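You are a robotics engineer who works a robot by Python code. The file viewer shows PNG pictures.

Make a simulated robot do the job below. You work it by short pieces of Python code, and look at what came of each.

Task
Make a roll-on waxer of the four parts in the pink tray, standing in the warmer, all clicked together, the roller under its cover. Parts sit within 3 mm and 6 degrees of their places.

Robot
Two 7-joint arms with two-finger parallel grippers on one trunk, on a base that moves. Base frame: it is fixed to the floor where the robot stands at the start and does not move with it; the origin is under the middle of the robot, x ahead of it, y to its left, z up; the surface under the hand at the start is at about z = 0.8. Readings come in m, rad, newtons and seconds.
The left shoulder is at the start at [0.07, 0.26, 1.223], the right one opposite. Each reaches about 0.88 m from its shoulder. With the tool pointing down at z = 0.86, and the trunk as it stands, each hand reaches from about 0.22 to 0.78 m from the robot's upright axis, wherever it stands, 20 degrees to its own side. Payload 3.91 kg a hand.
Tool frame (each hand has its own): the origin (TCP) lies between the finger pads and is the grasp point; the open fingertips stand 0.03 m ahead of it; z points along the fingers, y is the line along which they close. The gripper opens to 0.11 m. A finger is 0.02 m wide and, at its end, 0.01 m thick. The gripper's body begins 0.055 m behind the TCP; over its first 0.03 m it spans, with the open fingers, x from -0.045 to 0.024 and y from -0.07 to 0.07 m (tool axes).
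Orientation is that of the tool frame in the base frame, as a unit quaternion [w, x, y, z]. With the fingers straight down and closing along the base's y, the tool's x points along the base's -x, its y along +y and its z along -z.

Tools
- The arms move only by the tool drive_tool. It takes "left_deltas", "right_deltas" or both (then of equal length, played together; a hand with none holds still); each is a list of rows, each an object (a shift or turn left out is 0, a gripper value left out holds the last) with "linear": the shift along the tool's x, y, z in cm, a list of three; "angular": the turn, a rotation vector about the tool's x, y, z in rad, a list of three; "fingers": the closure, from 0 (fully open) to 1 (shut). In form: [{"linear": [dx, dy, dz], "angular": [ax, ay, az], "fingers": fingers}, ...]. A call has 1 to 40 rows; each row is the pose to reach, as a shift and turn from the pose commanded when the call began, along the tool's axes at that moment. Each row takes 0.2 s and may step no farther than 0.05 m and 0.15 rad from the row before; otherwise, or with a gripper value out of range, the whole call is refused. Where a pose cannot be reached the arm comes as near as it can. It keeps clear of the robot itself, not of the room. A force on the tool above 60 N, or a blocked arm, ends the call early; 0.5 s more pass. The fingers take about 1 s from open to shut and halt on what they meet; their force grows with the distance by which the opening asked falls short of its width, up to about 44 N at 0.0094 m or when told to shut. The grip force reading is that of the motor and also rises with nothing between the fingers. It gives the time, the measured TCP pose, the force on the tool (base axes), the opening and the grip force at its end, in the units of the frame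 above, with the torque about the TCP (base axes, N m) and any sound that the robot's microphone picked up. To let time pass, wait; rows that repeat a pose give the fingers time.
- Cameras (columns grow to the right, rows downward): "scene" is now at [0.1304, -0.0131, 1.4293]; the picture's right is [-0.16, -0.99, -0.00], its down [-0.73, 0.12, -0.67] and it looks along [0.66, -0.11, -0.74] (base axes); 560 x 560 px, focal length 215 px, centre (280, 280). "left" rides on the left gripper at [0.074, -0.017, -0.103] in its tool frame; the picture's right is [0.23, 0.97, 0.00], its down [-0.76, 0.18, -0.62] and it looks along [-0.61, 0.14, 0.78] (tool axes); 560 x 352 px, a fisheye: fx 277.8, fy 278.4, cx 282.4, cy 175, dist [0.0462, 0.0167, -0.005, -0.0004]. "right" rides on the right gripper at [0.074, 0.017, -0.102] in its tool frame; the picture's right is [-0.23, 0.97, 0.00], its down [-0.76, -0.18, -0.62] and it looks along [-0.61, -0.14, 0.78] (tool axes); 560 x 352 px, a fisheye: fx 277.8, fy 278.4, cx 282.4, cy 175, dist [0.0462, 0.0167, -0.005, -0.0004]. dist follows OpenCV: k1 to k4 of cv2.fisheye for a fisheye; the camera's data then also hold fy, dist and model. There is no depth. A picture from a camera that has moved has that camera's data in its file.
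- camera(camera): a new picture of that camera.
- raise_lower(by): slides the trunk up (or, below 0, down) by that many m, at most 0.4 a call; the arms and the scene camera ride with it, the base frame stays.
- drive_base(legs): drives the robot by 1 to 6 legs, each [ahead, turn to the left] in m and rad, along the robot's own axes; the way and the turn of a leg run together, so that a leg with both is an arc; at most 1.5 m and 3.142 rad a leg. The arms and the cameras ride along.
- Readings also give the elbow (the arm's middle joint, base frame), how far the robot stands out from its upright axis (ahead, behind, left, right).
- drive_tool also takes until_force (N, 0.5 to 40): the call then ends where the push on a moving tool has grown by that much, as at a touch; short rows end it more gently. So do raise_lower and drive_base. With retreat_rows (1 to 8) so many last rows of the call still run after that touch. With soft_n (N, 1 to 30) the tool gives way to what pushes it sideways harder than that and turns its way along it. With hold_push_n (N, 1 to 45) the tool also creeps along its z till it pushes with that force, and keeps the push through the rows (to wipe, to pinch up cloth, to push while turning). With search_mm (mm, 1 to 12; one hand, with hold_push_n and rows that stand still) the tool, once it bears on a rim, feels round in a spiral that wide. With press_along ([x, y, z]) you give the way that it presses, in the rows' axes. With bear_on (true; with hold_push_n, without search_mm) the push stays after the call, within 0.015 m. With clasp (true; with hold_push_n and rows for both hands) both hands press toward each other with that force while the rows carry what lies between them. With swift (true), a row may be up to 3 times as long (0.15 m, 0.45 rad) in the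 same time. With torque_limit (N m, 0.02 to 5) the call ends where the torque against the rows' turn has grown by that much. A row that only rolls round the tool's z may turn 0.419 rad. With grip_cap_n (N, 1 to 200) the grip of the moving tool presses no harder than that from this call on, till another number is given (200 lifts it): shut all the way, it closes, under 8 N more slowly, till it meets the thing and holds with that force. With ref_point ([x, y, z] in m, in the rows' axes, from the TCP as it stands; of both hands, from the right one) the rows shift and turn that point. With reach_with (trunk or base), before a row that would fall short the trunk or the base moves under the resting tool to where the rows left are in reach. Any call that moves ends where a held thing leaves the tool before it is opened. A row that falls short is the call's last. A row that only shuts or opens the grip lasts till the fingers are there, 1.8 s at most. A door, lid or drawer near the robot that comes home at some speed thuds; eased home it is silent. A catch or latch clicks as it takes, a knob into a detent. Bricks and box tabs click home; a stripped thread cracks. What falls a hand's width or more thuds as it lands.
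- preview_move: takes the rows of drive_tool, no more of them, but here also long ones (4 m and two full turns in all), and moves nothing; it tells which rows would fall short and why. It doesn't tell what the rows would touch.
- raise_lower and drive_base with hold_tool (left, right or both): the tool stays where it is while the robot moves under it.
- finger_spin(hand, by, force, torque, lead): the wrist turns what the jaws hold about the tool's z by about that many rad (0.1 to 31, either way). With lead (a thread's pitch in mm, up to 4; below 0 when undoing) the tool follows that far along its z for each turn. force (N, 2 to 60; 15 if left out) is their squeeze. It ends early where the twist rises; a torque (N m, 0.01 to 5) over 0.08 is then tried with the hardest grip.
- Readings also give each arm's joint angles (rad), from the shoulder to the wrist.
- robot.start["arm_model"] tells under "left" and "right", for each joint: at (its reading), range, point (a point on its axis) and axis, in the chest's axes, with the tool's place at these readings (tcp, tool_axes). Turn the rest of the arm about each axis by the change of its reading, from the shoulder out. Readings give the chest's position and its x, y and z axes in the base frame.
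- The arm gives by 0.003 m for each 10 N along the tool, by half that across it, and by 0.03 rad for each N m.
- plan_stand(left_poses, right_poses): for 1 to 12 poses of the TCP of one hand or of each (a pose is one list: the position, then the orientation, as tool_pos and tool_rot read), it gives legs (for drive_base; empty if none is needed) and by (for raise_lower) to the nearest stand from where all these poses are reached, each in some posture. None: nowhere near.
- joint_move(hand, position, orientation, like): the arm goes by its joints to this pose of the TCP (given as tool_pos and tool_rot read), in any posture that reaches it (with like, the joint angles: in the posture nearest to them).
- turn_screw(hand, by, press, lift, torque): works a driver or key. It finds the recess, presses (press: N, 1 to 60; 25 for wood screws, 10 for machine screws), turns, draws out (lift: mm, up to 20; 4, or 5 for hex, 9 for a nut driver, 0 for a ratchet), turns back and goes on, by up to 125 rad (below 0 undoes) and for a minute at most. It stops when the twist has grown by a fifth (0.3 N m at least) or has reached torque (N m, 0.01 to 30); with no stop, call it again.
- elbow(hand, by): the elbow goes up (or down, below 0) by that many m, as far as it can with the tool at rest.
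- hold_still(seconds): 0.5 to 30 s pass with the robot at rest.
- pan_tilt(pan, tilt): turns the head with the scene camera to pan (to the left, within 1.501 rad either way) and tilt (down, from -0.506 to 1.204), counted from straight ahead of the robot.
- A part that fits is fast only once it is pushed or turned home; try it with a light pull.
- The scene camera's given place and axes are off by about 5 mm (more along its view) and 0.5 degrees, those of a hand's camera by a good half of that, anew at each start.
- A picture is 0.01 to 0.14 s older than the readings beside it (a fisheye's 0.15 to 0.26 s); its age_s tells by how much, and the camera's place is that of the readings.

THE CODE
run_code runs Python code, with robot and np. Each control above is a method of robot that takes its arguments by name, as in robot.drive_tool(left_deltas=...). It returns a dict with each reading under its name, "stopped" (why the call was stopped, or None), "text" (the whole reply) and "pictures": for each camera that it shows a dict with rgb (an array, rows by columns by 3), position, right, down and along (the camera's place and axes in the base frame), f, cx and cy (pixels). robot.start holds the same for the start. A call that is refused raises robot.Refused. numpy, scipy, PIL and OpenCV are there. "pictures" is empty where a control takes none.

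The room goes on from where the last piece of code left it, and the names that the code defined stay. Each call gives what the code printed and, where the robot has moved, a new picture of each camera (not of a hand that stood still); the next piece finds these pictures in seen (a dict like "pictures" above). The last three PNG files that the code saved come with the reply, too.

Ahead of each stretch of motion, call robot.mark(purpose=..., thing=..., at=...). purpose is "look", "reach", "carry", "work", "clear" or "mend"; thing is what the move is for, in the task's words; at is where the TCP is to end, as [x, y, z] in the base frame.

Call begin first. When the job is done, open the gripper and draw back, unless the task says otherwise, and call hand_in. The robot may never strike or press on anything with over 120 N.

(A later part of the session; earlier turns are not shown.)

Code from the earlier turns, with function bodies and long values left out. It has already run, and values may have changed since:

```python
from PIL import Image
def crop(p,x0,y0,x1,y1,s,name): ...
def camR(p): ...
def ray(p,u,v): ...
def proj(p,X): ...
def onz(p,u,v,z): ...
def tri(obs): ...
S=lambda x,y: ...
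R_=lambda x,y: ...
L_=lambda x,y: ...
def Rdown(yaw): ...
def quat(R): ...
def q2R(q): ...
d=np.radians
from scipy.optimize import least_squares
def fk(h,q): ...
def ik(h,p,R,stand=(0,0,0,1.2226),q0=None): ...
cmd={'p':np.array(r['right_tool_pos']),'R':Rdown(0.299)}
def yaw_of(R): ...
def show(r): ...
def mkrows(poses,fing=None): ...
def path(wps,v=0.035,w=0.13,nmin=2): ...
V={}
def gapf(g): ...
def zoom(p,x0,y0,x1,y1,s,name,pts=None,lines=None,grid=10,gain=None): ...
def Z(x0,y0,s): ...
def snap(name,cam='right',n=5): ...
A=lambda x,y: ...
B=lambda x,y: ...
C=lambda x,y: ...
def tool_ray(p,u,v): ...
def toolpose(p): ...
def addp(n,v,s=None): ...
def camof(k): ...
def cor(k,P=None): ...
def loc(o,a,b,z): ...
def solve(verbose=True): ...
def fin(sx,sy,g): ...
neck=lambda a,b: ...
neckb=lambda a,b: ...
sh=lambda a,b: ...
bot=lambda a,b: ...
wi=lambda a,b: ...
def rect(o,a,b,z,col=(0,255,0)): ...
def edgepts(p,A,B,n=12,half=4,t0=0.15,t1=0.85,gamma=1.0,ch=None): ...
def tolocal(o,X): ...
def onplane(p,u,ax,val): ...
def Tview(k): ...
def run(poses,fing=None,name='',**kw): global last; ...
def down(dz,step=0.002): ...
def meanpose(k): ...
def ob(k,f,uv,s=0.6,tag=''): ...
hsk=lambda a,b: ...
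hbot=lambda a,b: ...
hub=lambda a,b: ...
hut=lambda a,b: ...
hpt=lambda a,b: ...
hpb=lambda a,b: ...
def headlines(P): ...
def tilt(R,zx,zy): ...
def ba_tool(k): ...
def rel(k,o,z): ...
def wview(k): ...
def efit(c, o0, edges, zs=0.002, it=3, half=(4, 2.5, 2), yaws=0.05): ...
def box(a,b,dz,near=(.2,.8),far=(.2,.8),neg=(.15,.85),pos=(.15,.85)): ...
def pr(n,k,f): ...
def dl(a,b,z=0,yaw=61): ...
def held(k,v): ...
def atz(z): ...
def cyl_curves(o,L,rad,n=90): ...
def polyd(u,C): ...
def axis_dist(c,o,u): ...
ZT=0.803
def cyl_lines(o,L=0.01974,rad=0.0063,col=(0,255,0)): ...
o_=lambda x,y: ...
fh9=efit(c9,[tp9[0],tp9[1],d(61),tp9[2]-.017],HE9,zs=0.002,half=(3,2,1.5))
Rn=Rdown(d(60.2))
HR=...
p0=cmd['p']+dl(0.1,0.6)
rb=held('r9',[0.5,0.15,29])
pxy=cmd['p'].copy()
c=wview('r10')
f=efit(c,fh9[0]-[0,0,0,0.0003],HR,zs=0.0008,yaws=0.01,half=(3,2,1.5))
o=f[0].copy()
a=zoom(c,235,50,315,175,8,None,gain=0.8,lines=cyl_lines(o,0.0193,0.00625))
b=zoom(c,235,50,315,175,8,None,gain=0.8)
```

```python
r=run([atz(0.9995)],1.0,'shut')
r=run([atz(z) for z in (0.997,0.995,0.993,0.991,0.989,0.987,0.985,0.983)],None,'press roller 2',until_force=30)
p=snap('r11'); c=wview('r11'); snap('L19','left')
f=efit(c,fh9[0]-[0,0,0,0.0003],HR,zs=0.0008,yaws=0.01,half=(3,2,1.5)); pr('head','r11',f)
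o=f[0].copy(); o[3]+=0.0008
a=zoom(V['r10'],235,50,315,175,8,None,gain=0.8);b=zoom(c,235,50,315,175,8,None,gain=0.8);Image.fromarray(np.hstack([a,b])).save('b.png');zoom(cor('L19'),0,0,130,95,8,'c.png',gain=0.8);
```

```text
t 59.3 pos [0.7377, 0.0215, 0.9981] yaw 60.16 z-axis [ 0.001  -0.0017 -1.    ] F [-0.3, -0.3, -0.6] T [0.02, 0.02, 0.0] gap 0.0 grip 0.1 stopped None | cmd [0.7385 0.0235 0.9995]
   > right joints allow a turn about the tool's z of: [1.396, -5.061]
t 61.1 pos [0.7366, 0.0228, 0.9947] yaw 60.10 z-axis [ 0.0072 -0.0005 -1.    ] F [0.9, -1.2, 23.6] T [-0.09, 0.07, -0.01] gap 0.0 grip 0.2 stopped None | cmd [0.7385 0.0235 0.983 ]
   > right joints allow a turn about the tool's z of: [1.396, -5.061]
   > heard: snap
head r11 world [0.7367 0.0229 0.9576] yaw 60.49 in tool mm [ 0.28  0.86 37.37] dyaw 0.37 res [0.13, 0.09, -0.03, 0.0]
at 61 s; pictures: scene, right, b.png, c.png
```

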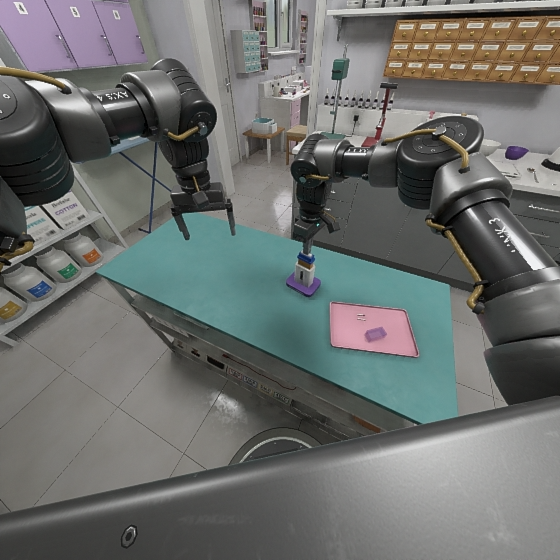

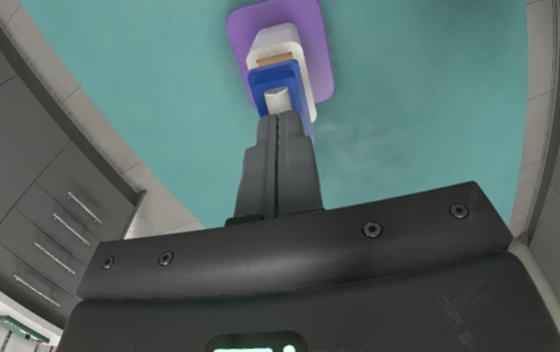

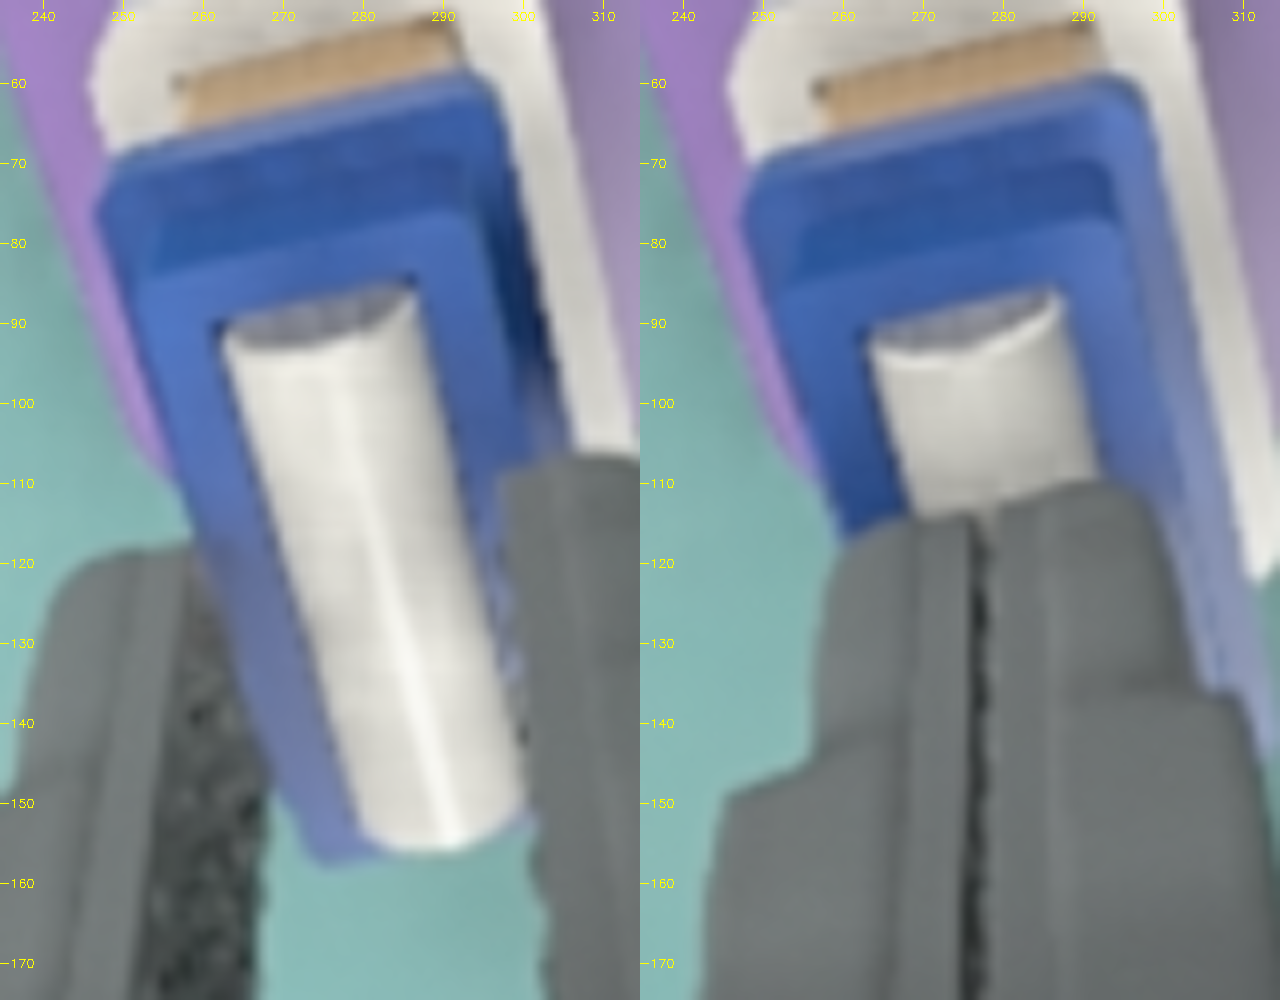

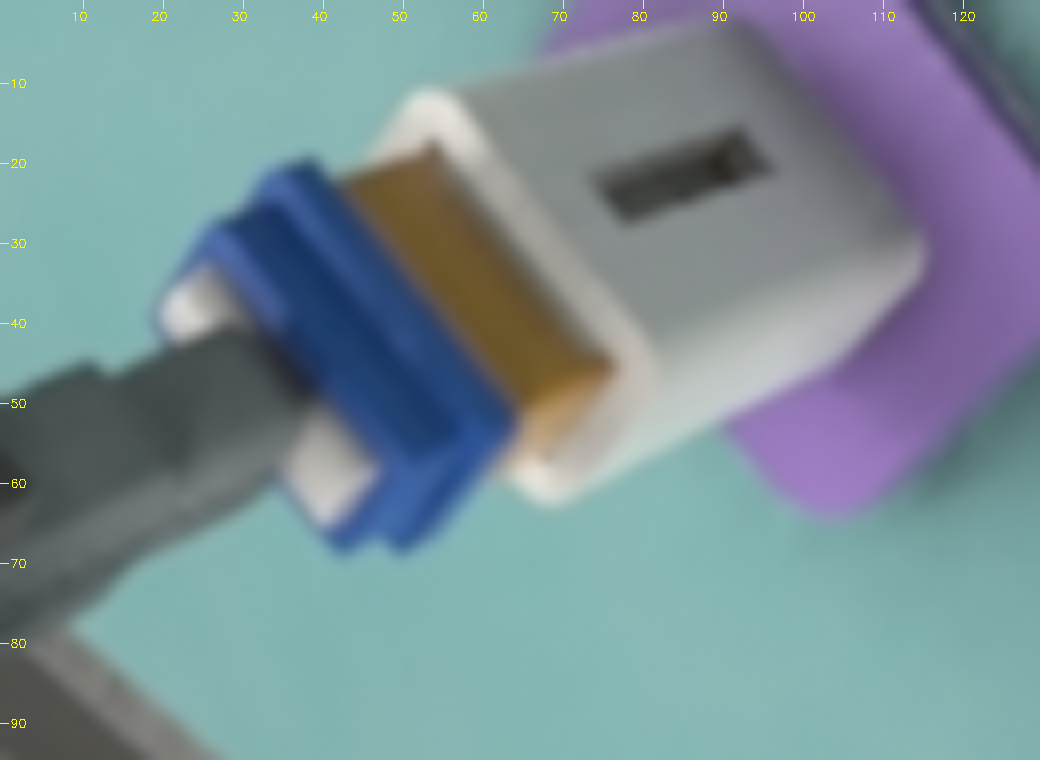

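```python
def enh(p,x0,y0,x1,y1):
    im=np.asarray(p['rgb'],float).copy(); sub=im[y0:y1,x0:x1]
    lo=np.percentile(sub,1,axis=(0,1)); hi=np.percentile(sub,99,axis=(0,1)); q=dict(p); q['rgb']=np.clip((im-lo)/(hi-lo),0,1)*235+10; return q
zoom(enh(V['r3'],335,0,470,125),335,0,470,125,8,'a.png')
zoom(enh(V['h1'],255,155,318,212),250,155,320,225,12,'b.png')
zoom(enh(V['c1'],278,0,352,40),275,0,355,40,12,'c.png');
```

```text
at 61 s; pictures: a.png, b.png, c.png
```

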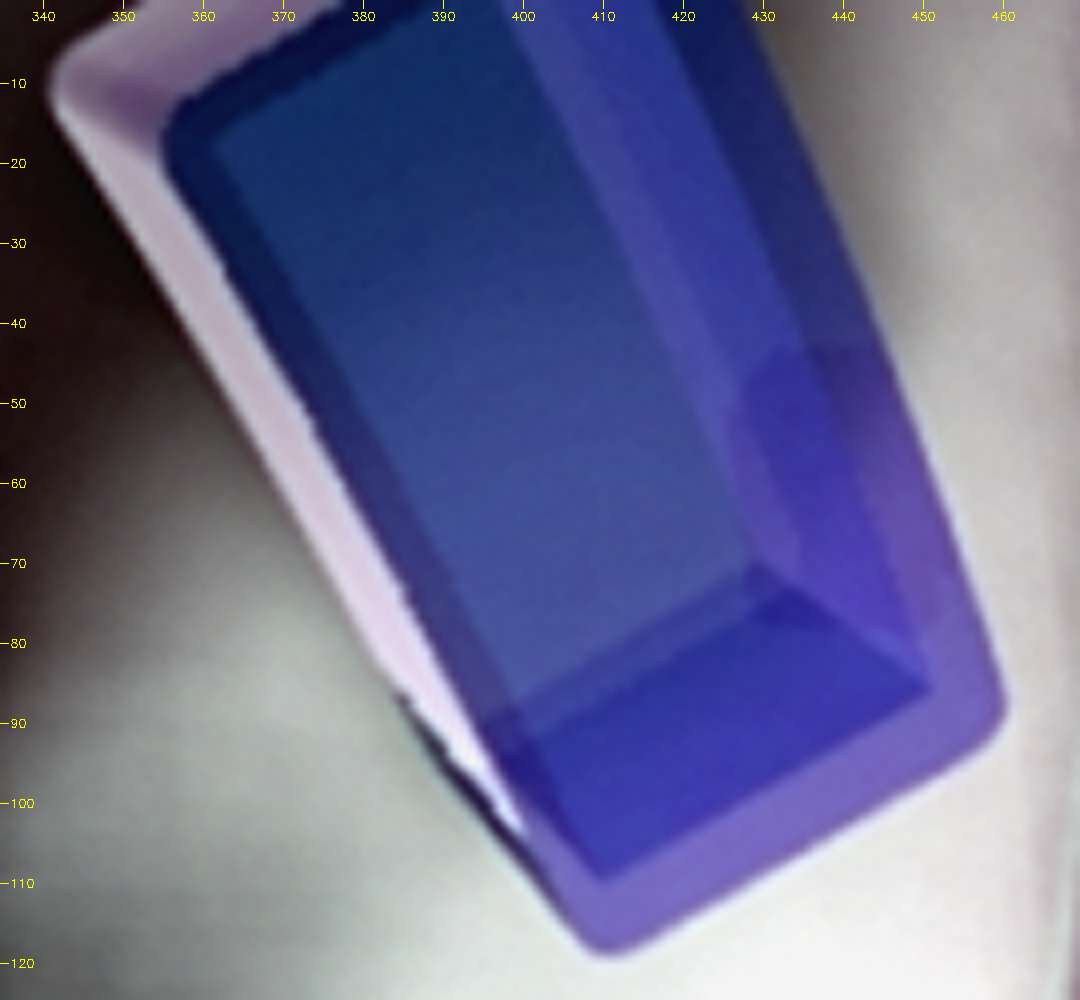

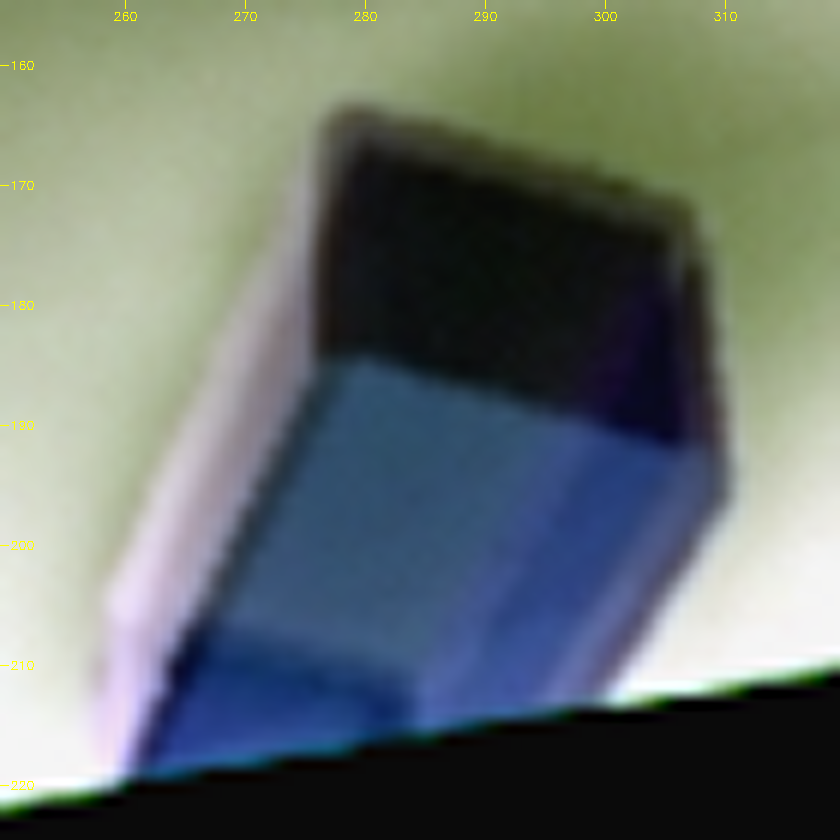

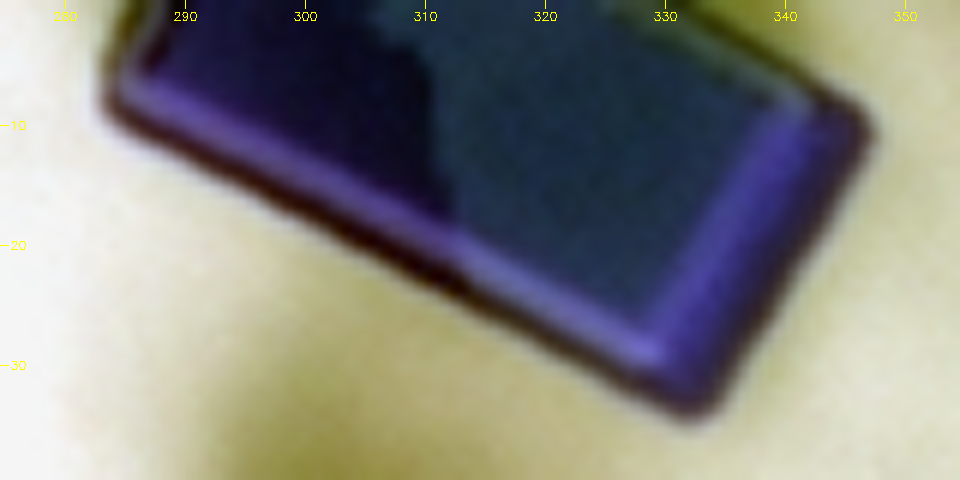

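```python
c=wview('r3'); zz=Z(335,0,8); ch=cor('h1'); zy=Z(250,155,12); cR0=cor('R0')
pts=[(c,'ot',-1,-1,zz(140,135)),(c,'ot',1,-1,zz(602,968)),(c,'ot',1,1,zz(1017,724)),(c,'ob',-1,-1,zz(32,70)),(c,'it',1,-1,zz(603,882)),(c,'it',1,1,zz(932,687)),(c,'it',-1,-1,zz(212,148)),(c,'ib',1,1,zz(757,560)),(c,'ob',1,-1,zz(397,703))]
pts2=[(ch,'ob',-1,-1,zy(330,90)),(ch,'ob',-1,1,zy(705,197)),(ch,'ot',-1,-1,zy(332,343)),(ch,'ot',-1,1,zy(750,462)),(ch,'ib',-1,-1,zy(360,140)),(ch,'ib',-1,1,zy(662,232))]
def cpt(x,k,a,b):
    return loc(x,a*(x[3] if k[0]=='o' else x[5]),b*(x[4] if k[0]=='o' else x[6]),dict(ot=x[7],ob=ZT,it=x[8],ib=x[9])[k])
def res(x): return np.concatenate([proj(cc,cpt(x,k,a,b))[0]-u for cc,k,a,b,u in pts]+[proj(cc,cpt(x,k,a,b)+x[10:13])[0]-u for cc,k,a,b,u in pts2]+[x[10:13]/0.003])
s=least_squares(res,[.55,-.213,d(112),.0277,.0147,.025,.012,.825,.823,.803,0,0,0],x_scale=1e-3); print(s.x*1000,np.degrees(s.x[2]),s.fun.round(1))
cov=s.x.copy(); pr('cover','r3',(np.r_[cov[:3],cov[7]],0))
```

```text
[ 551.3853 -217.0034 1956.4019   25.1631   13.8499   23.0206   11.1369  835.3246  832.4592  809.2162   -0.4563   -2.7173   -3.2803] 112.09356945241476 [ 1.7  0.4 -1.3 -1.2 -0.4 -1.1 -1.4  0.3 -0.3 -0.   0.6  0.  -0.1 -1.1 -0.4 -0.9  1.4  4.   0.9 -2.4 -0.3 -2.   0.1  1.7 -1.2  1.4  0.5  0.7 -0.1
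  0.5 -0.2 -0.9 -1.1]
cover r3 world [ 0.5514 -0.217   0.8353] yaw 112.09 in tool mm [35.68 61.49  3.55] dyaw 22.99 res 0
at 61 s; pictures: none, as the robot has not moved
```

```python
robot.mark(purpose="reach",thing="cover",at=[0.549,-0.214,0.84])
ps_=path([([pxy[0],pxy[1],1.015],cmd['R']),([0.67,-0.06,1.0],Rdown(d(80))),([0.5505,-0.2145,0.885],Rdown(d(113)))],v=0.038)
n=len(ps_)
r=run(ps_,[1.0,1.0]+[gapf(0.046)]*(n-2),'to cover')
p=snap('v1');snap('L20','left'); print(meanpose('v1')[0])
zoom(enh(p,240,50,320,155),235,45,325,160,8,'a.png');zoom(p,235,45,325,160,8,'b.png');zoom(cor('L20'),0,0,130,95,8,'c.png',gain=0.8);
```

```text
t 64.0 pos [0.5492, -0.2158, 0.8822] yaw 112.84 z-axis [ 0.0028  0.0006 -1.    ] F [1.5, -0.2, -0.5] T [0.0, -0.04, -0.01] gap 0.0458 grip 0.0 stopped None | cmd [ 0.5505 -0.2145  0.885 ]
   > right joints allow a turn about the tool's z of: [1.92, -4.014]
[ 0.5493 -0.2162  0.8828]
at 64 s; pictures: scene, right, a.png, b.png, c.png
```

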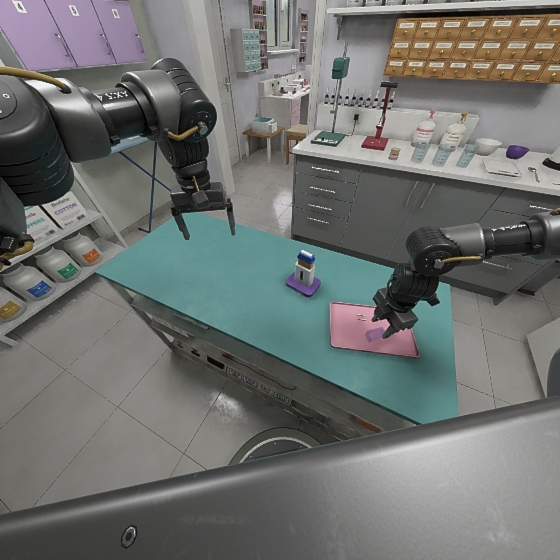

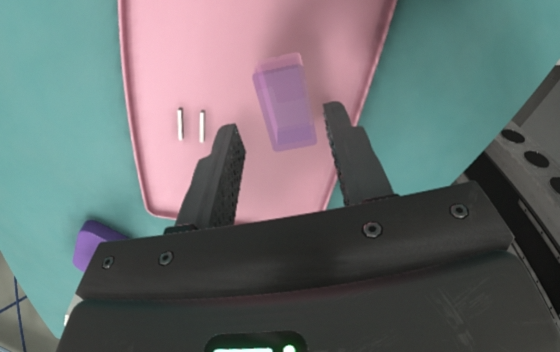

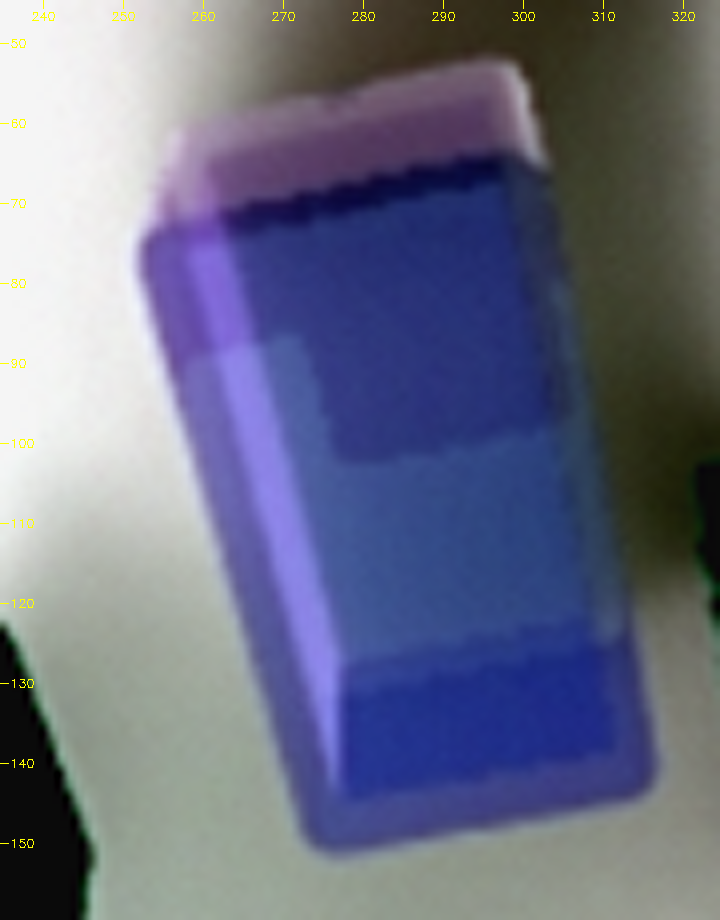

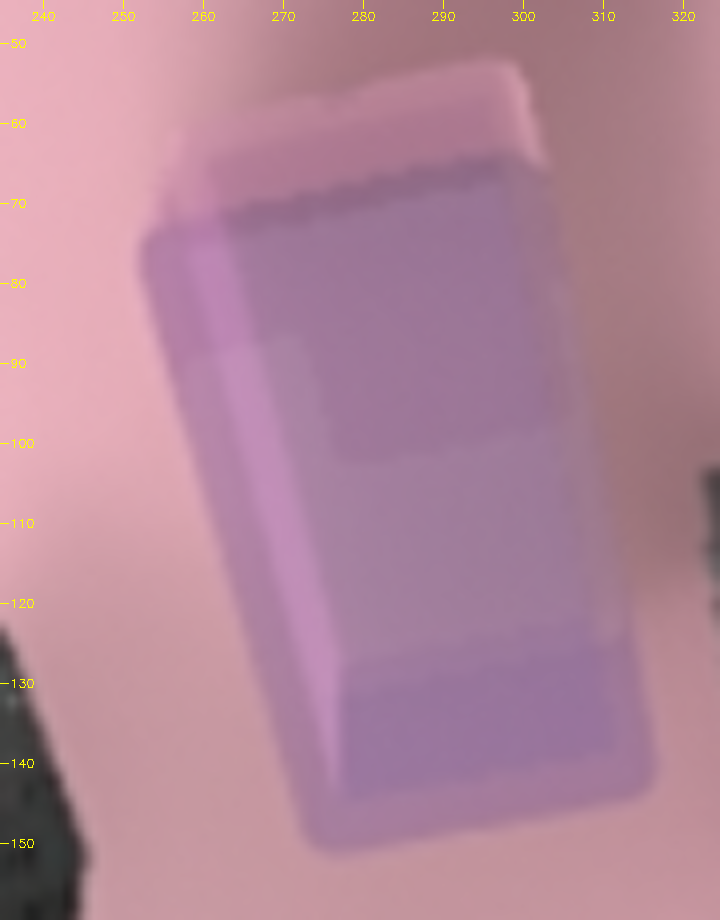

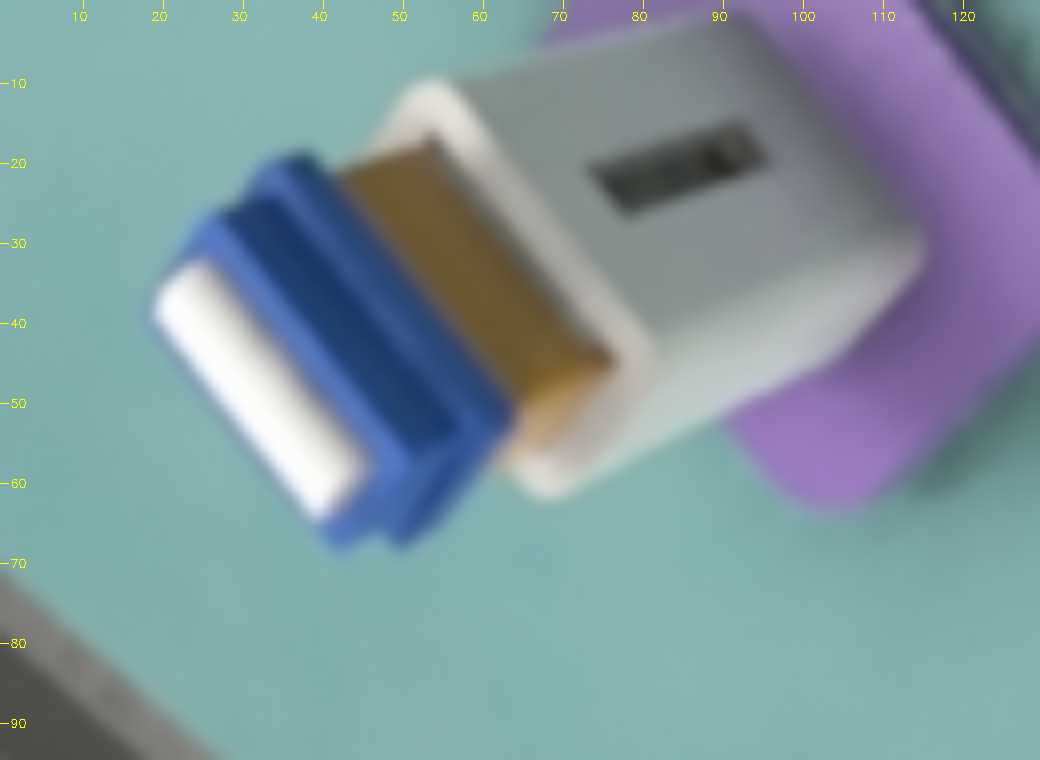

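```python
c=wview('v1'); zv=Z(235,45,8)
pts1=[(c,k,a,b,zv(*u)) for k,a,b,u in [('ot',-1,-1,(131,232)),('ot',-1,1,(549,143)),('ot',1,1,(664,790)),('ot',1,-1,(311,864)),('ob',-1,-1,(180,122)),('ob',-1,1,(524,52)),('ib',-1,-1,(205,158)),('ib',-1,1,(497,93)),('ib',1,-1,(341,660)),('ib',1,1,(590,617)),('it',1,-1,(338,803)),('it',1,1,(617,750))]]
ptsb=[pts[i] for i in (0,1,2,3,4,5,7,8)]
def res(x): return np.concatenate([proj(cc,cpt(x,k,a,b))[0]-u for cc,k,a,b,u in pts1]+[proj(cc,cpt(x,k,a,b)+x[10:13])[0]-u for cc,k,a,b,u in ptsb]+[x[10:13]/0.002])
s=least_squares(res,[.55,-.213,d(112),.0277,.0147,.025,.012,.825,.823,.803,0,0,0],x_scale=1e-3); print(s.x*1000,np.degrees(s.x[2]),s.fun.round(1))
cov=s.x.copy(); pr('cover','v1',(np.r_[cov[:3],cov[7]],0))
fv=efit(c,np.r_[cov[:3],cov[7]],box(cov[3],cov[4],0),zs=0.001,half=(2,2,2)); pr('cover','v1',fv)
```

```text
[ 546.9567 -219.3307 1951.6037   25.3813   14.003    23.3186   11.1533  837.3319  833.7546  811.102     4.0731    2.4032   -2.1552] 111.81865285724524 [ 0.4  1.4 -0.4  1.6 -0.2  0.2 -0.2 -1.1 -0.5 -1.2 -0.8 -1.7  0.6 -0.3 -0.6  0.3  0.3  0.5  0.6 -0.1  0.2 -0.1  0.1  0.2  2.1 -0.2 -1.1 -0.7  0.3
 -0.7 -1.8 -0.6 -0.4 -0.3  0.4  0.1  0.1 -0.4  0.5  3.   2.   1.2 -1.1]
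cover v1 world [ 0.547  -0.2193  0.8373] yaw 111.82 in tool mm [ 2.03  3.46 45.43] dyaw -0.99 res 0
cover v1 world [ 0.5474 -0.2209  0.8404] yaw 112.19 in tool mm [ 3.71  3.63 42.37] dyaw -0.62 res [0.18, 0.16, -0.24, -0.3]
at 64 s; pictures: none, as the robot has not moved
```

```python
def res(x): return np.concatenate([proj(cc,cpt(x,k,a,b))[0]-u for cc,k,a,b,u in pts1])
s=least_squares(res,[.55,-.213,d(112),.0277,.0147,.025,.012,.825,.823,.803],x_scale=1e-3); print(s.x*1000,np.degrees(s.x[2]),s.fun.round(1))
cov=s.x.copy(); pr('cover','v1',(np.r_[cov[:3],cov[7]],0))
fv=efit(c,np.r_[cov[:3],cov[7]],box(cov[3],cov[4],0),zs=0.0003,half=(2,2,2)); pr('cover','v1',fv)
ln=rect(cov,cov[3],cov[4],cov[7])+rect(cov,cov[3],cov[4],ZT)+rect(cov,cov[5],cov[6],cov[8],(255,255,0))+rect(cov,cov[5],cov[6],cov[9],(255,255,0))
zoom(enh(wview('r3'),335,0,470,125),335,0,470,125,7,'a.png',lines=ln)
zoom(enh(c,240,50,320,155),235,45,325,160,8,'b.png',lines=ln);
```

```text
[ 546.4313 -217.1467 1946.9289   26.8065   14.4788   23.9985   11.6322  832.1714  828.9369  805.4159] 111.55081145490512 [ 0.5  0.  -0.2  0.4 -0.2  0.7 -0.1 -0.8 -1.2  0.  -0.1 -0.5  0.7 -0.4 -0.1  0.3  0.   0.3  0.7 -0.2 -0.1 -0.2  0.2  0.1]
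cover v1 world [ 0.5464 -0.2171  0.8322] yaw 111.55 in tool mm [-0.18  3.1  50.59] dyaw -1.26 res 0
cover v1 world [ 0.5467 -0.2173  0.8327] yaw 112.17 in tool mm [ 0.12  2.91 50.07] dyaw -0.65 res [0.15, 0.12, 0.01, -0.01]
at 64 s; pictures: a.png, b.png
```

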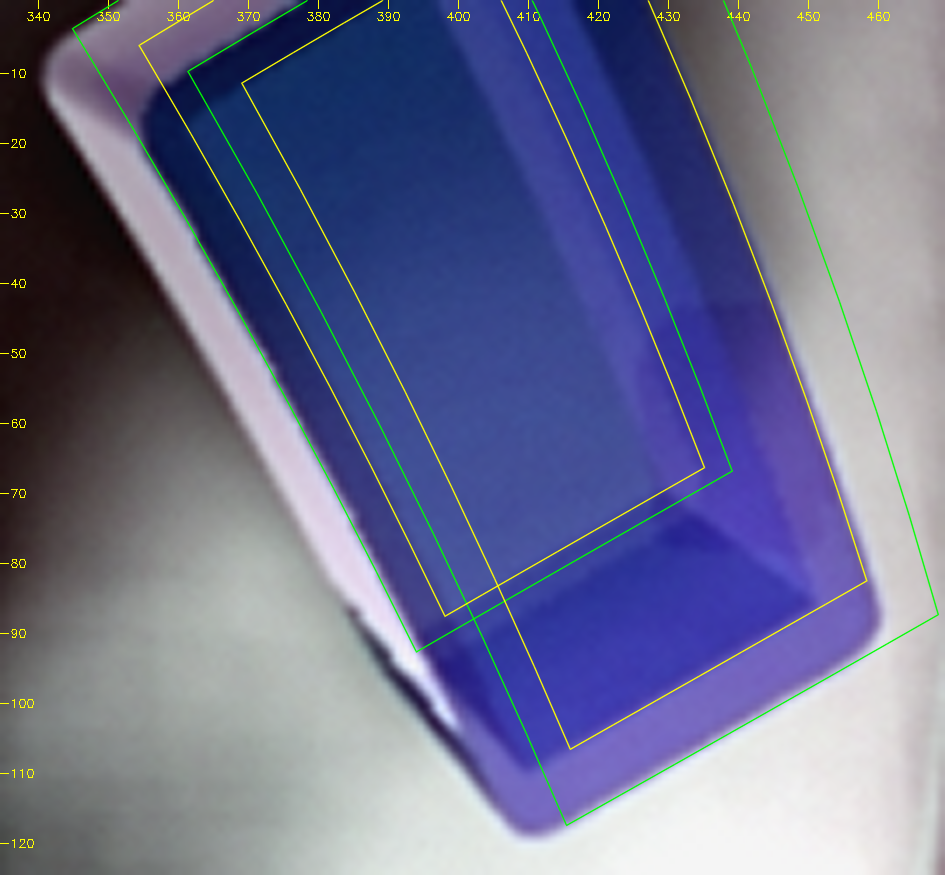

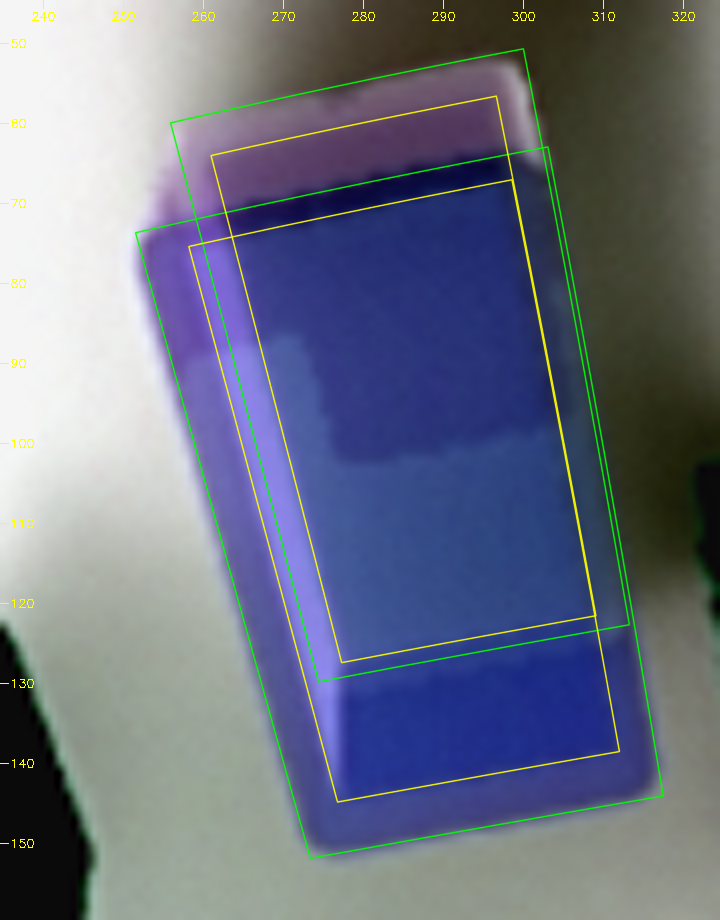

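```python
cmd['p']=cmd['p']-np.array([0.0012,0.0013,0.0015])
pg=cmd['p']+cmd['R']@np.array([-0.0003,0.0027,0]); pg[2]=0.8425
r=run(path([(pg,Rdown(d(112.2)))],v=0.015),gapf(0.040),'to cover 2')
p=snap('v2'); c=wview('v2'); tp,tR=meanpose('v2')
fv=efit(c,[tp[0],tp[1],d(112),0.8315],box(cov[3],cov[4],0),zs=0.003,half=(5,2.5,2)); pr('cover','v2',fv)
zoom(enh(p,240,60,325,205),225,55,335,215,6,'a.png',pts=fv[2]);
```

```text
t 65.0 pos [0.5476, -0.2156, 0.8435] yaw 112.27 z-axis [ 0.0022  0.0033 -1.    ] F [-0.3, -0.6, 0.2] T [-0.01, -0.01, 0.0] gap 0.0394 grip 0.0 stopped None | cmd [ 0.5467 -0.2166  0.8425]
   > right joints allow a turn about the tool's z of: [1.92, -4.014]
cover v2 world [ 0.5462 -0.2141  0.8276] yaw 111.58 in tool mm [-2.71  1.05 16.2 ] dyaw -0.69 res [-0.22, -0.16, 0.53, 0.46]
at 65 s; pictures: scene, right, a.png
```

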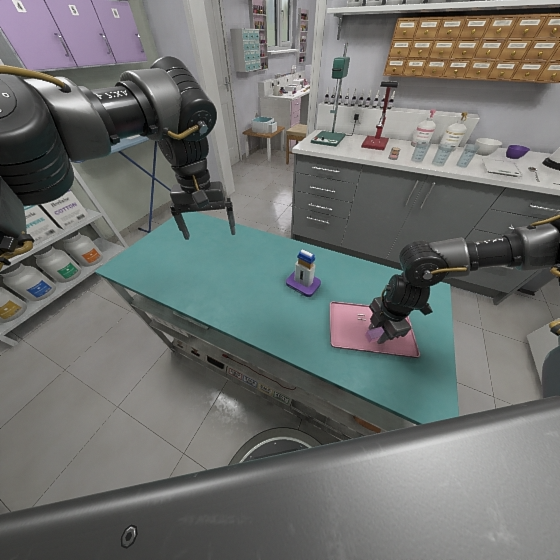

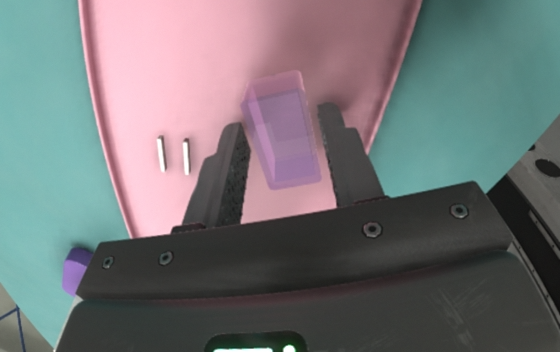

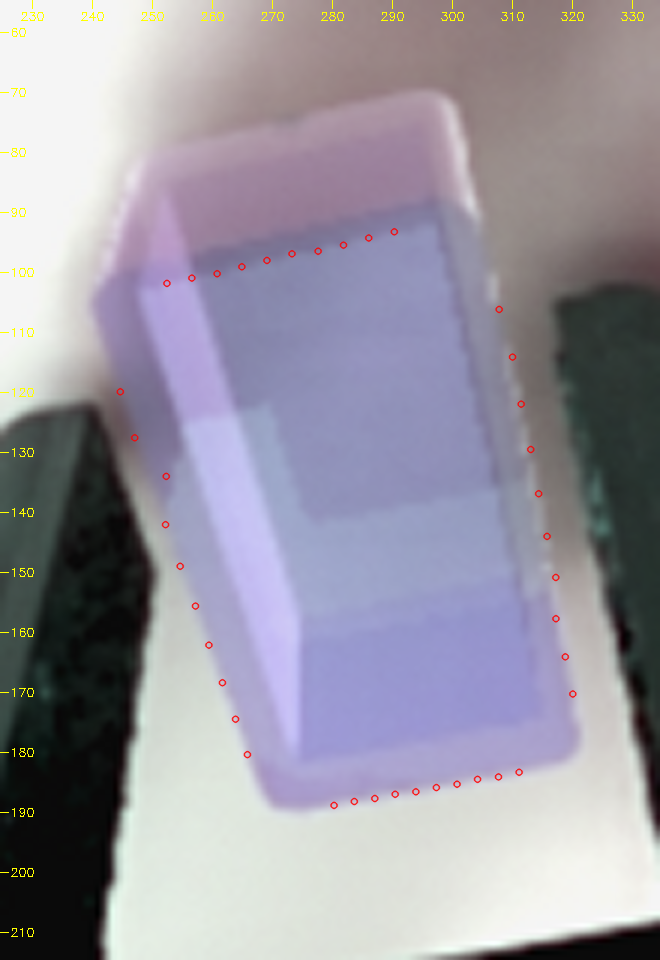

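```python
pg=cmd['p']+cmd['R']@np.array([0,0.0007,0])
r=run([(pg,cmd['R']),(pg,cmd['R'])],[gapf(0.034),1.0],'grip cover',grip_cap_n=35)
p=snap('v3',n=8); c=wview('v3'); print(meanpose('v3'))
zoom(enh(p,250,70,305,185),230,60,330,195,8,'a.png');
```

```text
t 66.1 pos [0.5476, -0.2169, 0.843] yaw 112.27 z-axis [ 0.0022  0.0033 -1.    ] F [-1.3, 0.0, 0.0] T [-0.01, 0.03, 0.04] gap 0.0294 grip 33.4 stopped None | cmd [ 0.546  -0.2168  0.8425]
   > right joints allow a turn about the tool's z of: [1.92, -4.014]
(array([ 0.5471, -0.2167,  0.8431]), array([[ 0.3792, -0.9253,  0.0003],
       [-0.9253, -0.3792,  0.0039],
       [-0.0035, -0.0017, -1.    ]]))
at 66 s; pictures: scene, right, a.png
```

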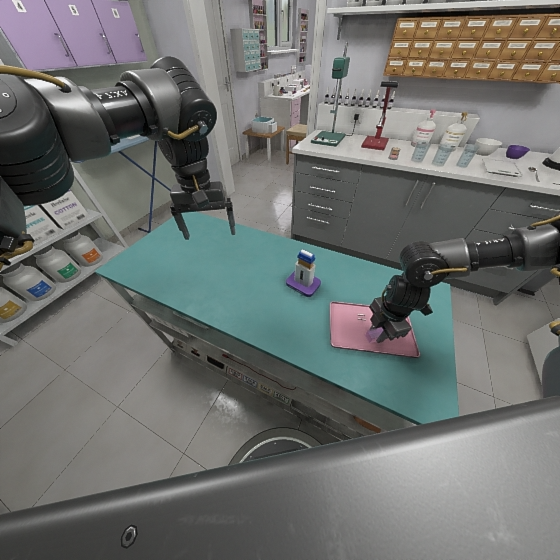

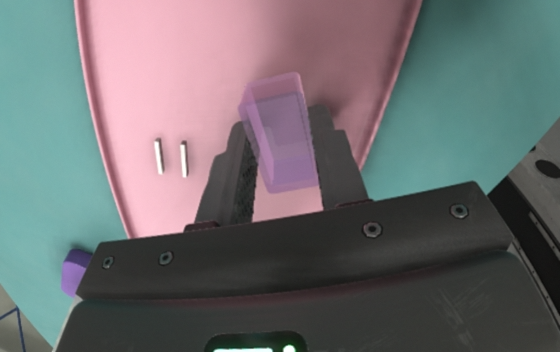

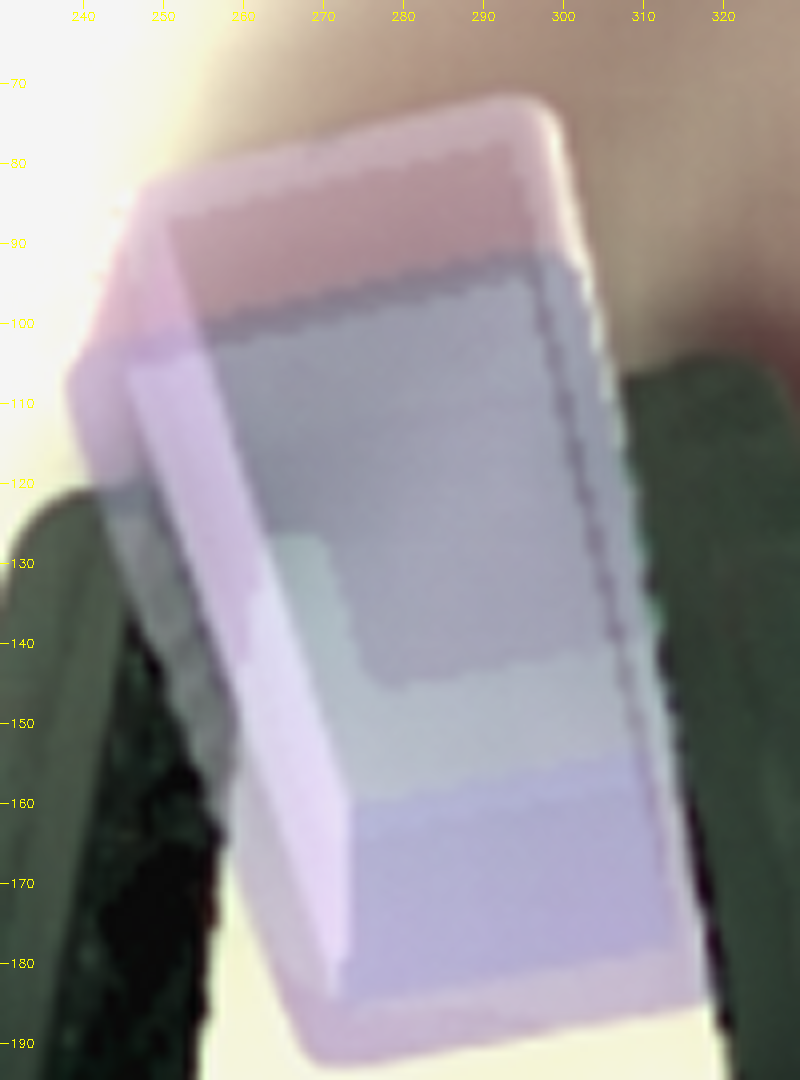

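```python
zv=Z(230,60,8)
pts1=[(c,k,a,b,zv(*u)) for k,a,b,u in [('ot',-1,-1,(54,350)),('ot',-1,1,(584,236)),('ot',1,-1,(310,1078)),('ob',-1,-1,(122,185)),('ob',-1,1,(558,80)),('ib',-1,-1,(163,218)),('ib',-1,1,(519,140)),('ib',1,-1,(351,803)),('ib',1,1,(640,748)),('it',1,-1,(340,1006)),('it',1,1,(680,940)),('it',-1,-1,(124,368)),('it',-1,1,(533,268))]]
for ZT in (0.803,0.804):
    s=least_squares(lambda x:np.r_[res(x),(x[9]-ZT)*3000],cov[:10],x_scale=1e-3); print(s.x*1000,np.degrees(s.x[2]),s.fun.round(1)); pr('cover bottom','v3',(np.r_[s.x[:3],ZT],0))
cov=s.x.copy(); tp,tR=meanpose('v3'); CB=tR.T@(np.r_[cov[:2],ZT]-tp)*1000
robot.mark(purpose="carry",thing="cover",at=[0.7372,0.0226,0.983])
Rn=Rdown(d(60.3)); tgt=np.array([0.7376,0.0222,1.008])-Rn@np.array([CB[0],CB[1],0])*1e-3
ps_=path([(cmd['p']+[0.003,0.003,0.04],cmd['R']),([0.695,-0.045,1.006],Rdown(d(71))),(tgt,Rn)],v=0.038)
r=run(ps_,None,'carry cover')
p=snap('v4',n=8); snap('L21','left'); c=wview('v4'); print(meanpose('v4')[0])
zoom(p,225,25,330,195,6,'b.png',gain=0.8); zoom(cor('L21'),0,0,130,95,8,'c.png',gain=0.8);
```

```text
[ 546.2638 -215.374  1953.5216   27.5868   14.6854   24.4882   11.7902  830.0908  826.5543  803.0384] 111.92854351985372 [ 0.1  0.3 -0.4 -0.1 -0.1 -0.1 -1.2 -0.2 -0.6  0.4  0.6 -0.2  0.  -0.3 -0.4  0.1  1.2 -0.1 -0.  -0.3 -0.2  0.4  0.5 -0.6  0.4  0.7  0.1]
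cover bottom v3 world [ 0.5463 -0.2154  0.803 ] yaw 111.93 in tool mm [-1.38  0.32 40.08] dyaw -0.36 res 0
[ 546.3498 -215.8949 1953.522    27.3887   14.58     24.3125   11.7056  830.8968  827.3857  804.0386] 111.92856662030489 [ 0.1  0.3 -0.4 -0.1 -0.1 -0.1 -1.2 -0.2 -0.6  0.4  0.6 -0.2  0.  -0.3 -0.4  0.1  1.2 -0.1 -0.  -0.3 -0.2  0.4  0.5 -0.6  0.4  0.7  0.1]
cover bottom v3 world [ 0.5463 -0.2159  0.804 ] yaw 111.93 in tool mm [-0.87  0.44 39.08] dyaw -0.36 res 0
t 69.1 pos [0.7353, 0.0226, 1.0117] yaw 60.67 z-axis [ 0.0037 -0.0024 -1.    ] F [0.4, 0.5, -0.1] T [-0.01, -0.01, -0.02] gap 0.0293 grip 32.5 stopped None | cmd [0.7375 0.0212 1.008 ]
   > right joints allow a turn about the tool's z of: [1.222, -5.061]
[0.7361 0.0228 1.0116]
at 69 s; pictures: scene, right, b.png, c.png
```

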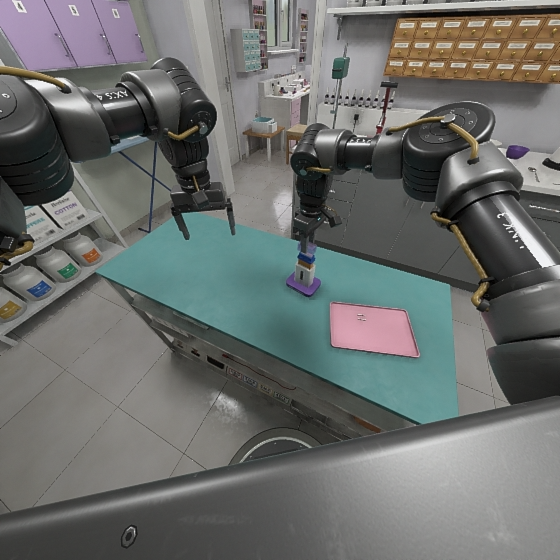

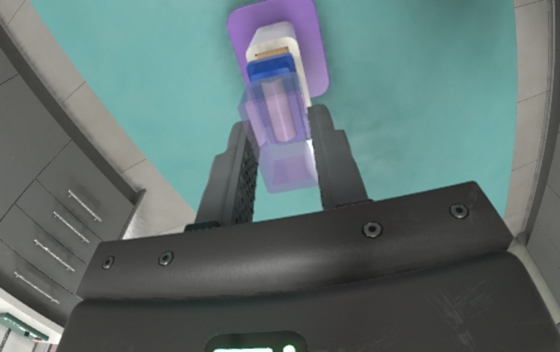

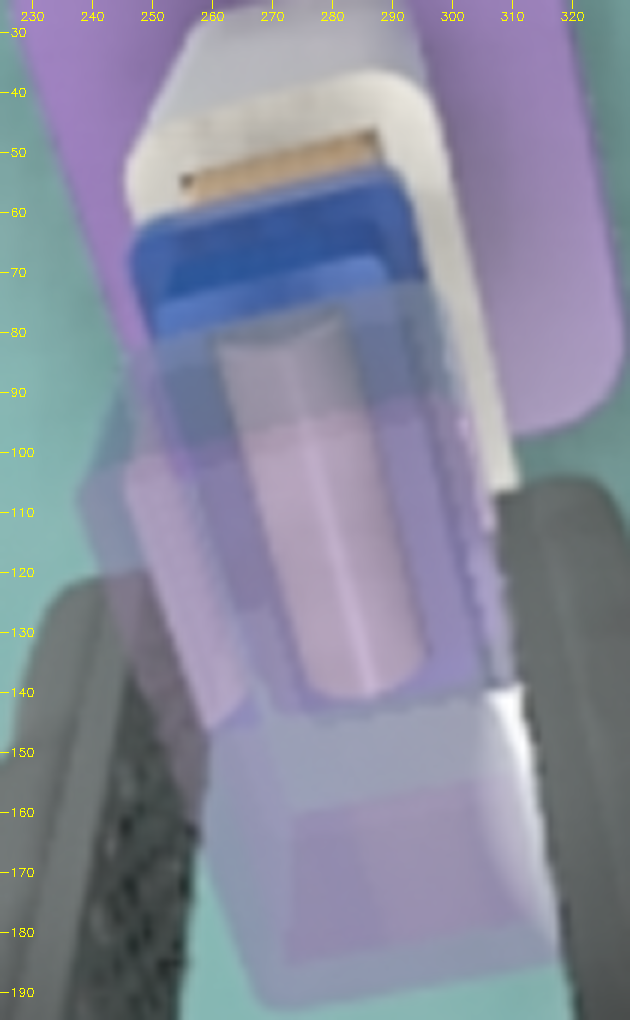

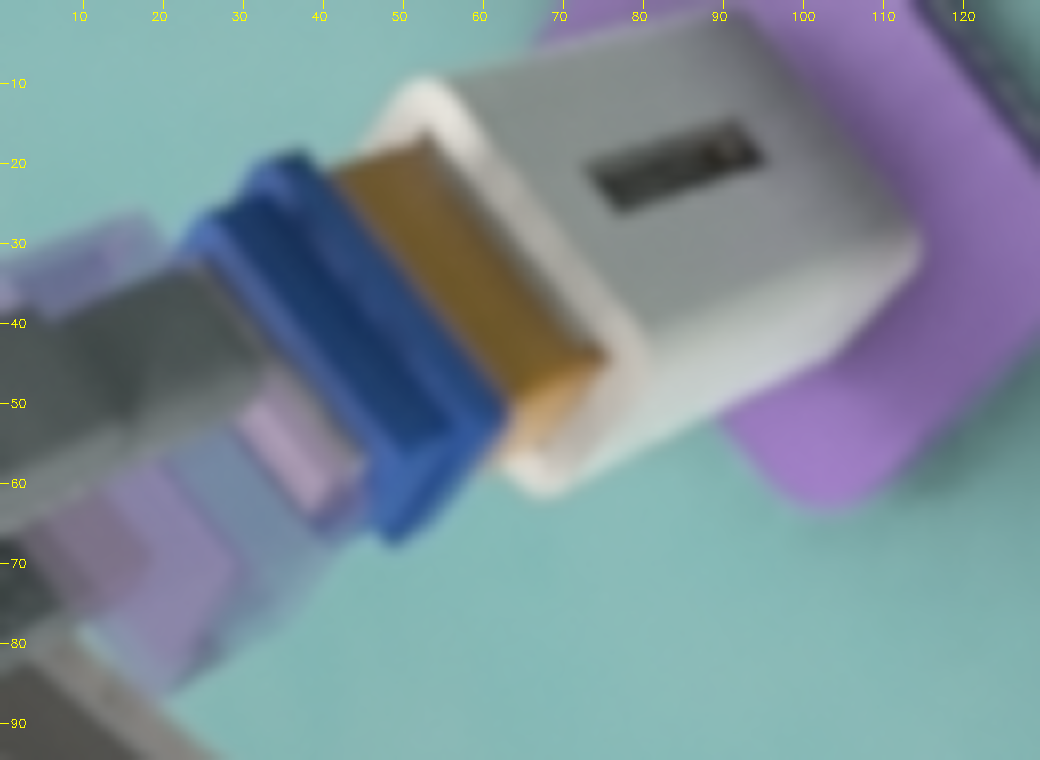

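```python
CB=np.array([-1.25,0.3,39.9])
HV=box(.0277,.0147,-.0131,None,None,(.08,.28),(.1,.22))+box(.0277,.0147,-.0204,(.2,.8),None,None,None)+box(.0242,.0114,0,(.2,.8),(.2,.8),None,None)
f=efit(c,[.7375,.0225,d(60.4),0.9572],HV,zs=0.001,yaws=0.005,half=(3,2,1.5)); pr('head','v4',f)
cb=held('v4',CB); off=tolocal(f[0],cb[:2])[0]*1000; hgt=cb[2]-f[0][3]; print('cover in head',off,hgt)
zoom(c,225,35,330,165,7,'a.png',pts=f[2],lines=rect(f[0],.0242,.0114,f[0][3]))
if np.abs(off).max()<3.5 and 0.011<hgt<0.018:
    Rn=Rdown(d(60.3)); p0=cmd['p']+dl(-off[0],-off[1])*0.75
    r=run([(p0+[0,0,-z*(hgt-0.003)],Rn) for z in (0.3,0.7,0.92,1.0)],None,'cover align')
    p=snap('v5',n=8); c=wview('v5')
    HV=box(.0277,.0147,-.0131,None,None,(.08,.2),(.08,.15))+box(.0277,.0147,-.0204,(.2,.8),None,None,None)+box(.0242,.0114,0,None,(.2,.8),None,None)
    f=efit(c,f[0],HV,zs=0.001,yaws=0.005,half=(3,2,1.5)); pr('head','v5',f)
    cb=held('v5',CB); off=tolocal(f[0],cb[:2])[0]*1000; hgt=cb[2]-f[0][3]; print('cover in head',off,hgt)
    a=zoom(c,230,45,320,175,7,None,pts=f[2],lines=rect(f[0],.0242,.0114,f[0][3])+rect(np.r_[cb[:2],d(yaw_of(meanpose('v5')[1])-0.3)],.0245,.0118,cb[2],(255,255,0)));b=zoom(c,230,45,320,175,7,None);Image.fromarray(np.hstack([a,b])).save('b.png')
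```

```text
head v4 world [0.7375 0.0212 0.9562] yaw 60.37 in tool mm [ 0.68 -1.87 55.42] dyaw -0.23 res [0.25, 0.25, -0.08, -0.06, -0.52]
cover in head [1.9117 2.2312] 0.015512602715388457
t 70.3 pos [0.7388, 0.0204, 0.9977] yaw 60.67 z-axis [ 0.0027 -0.0007 -1.    ] F [-1.1, -0.4, -0.3] T [-0.01, 0.04, -0.02] gap 0.0293 grip 32.9 stopped None | cmd [0.7383 0.0192 0.9955]
   > right joints allow a turn about the tool's z of: [1.396, -5.061]
head v5 world [0.7378 0.0216 0.9567] yaw 60.34 in tool mm [-0.76  1.91 40.59] dyaw -0.28 res [0.12, 0.12, -0.03, 0.0]
cover in head [ 0.4935 -1.607 ] 0.0006943435610086146
at 70 s; pictures: scene, right, a.png, b.png
```

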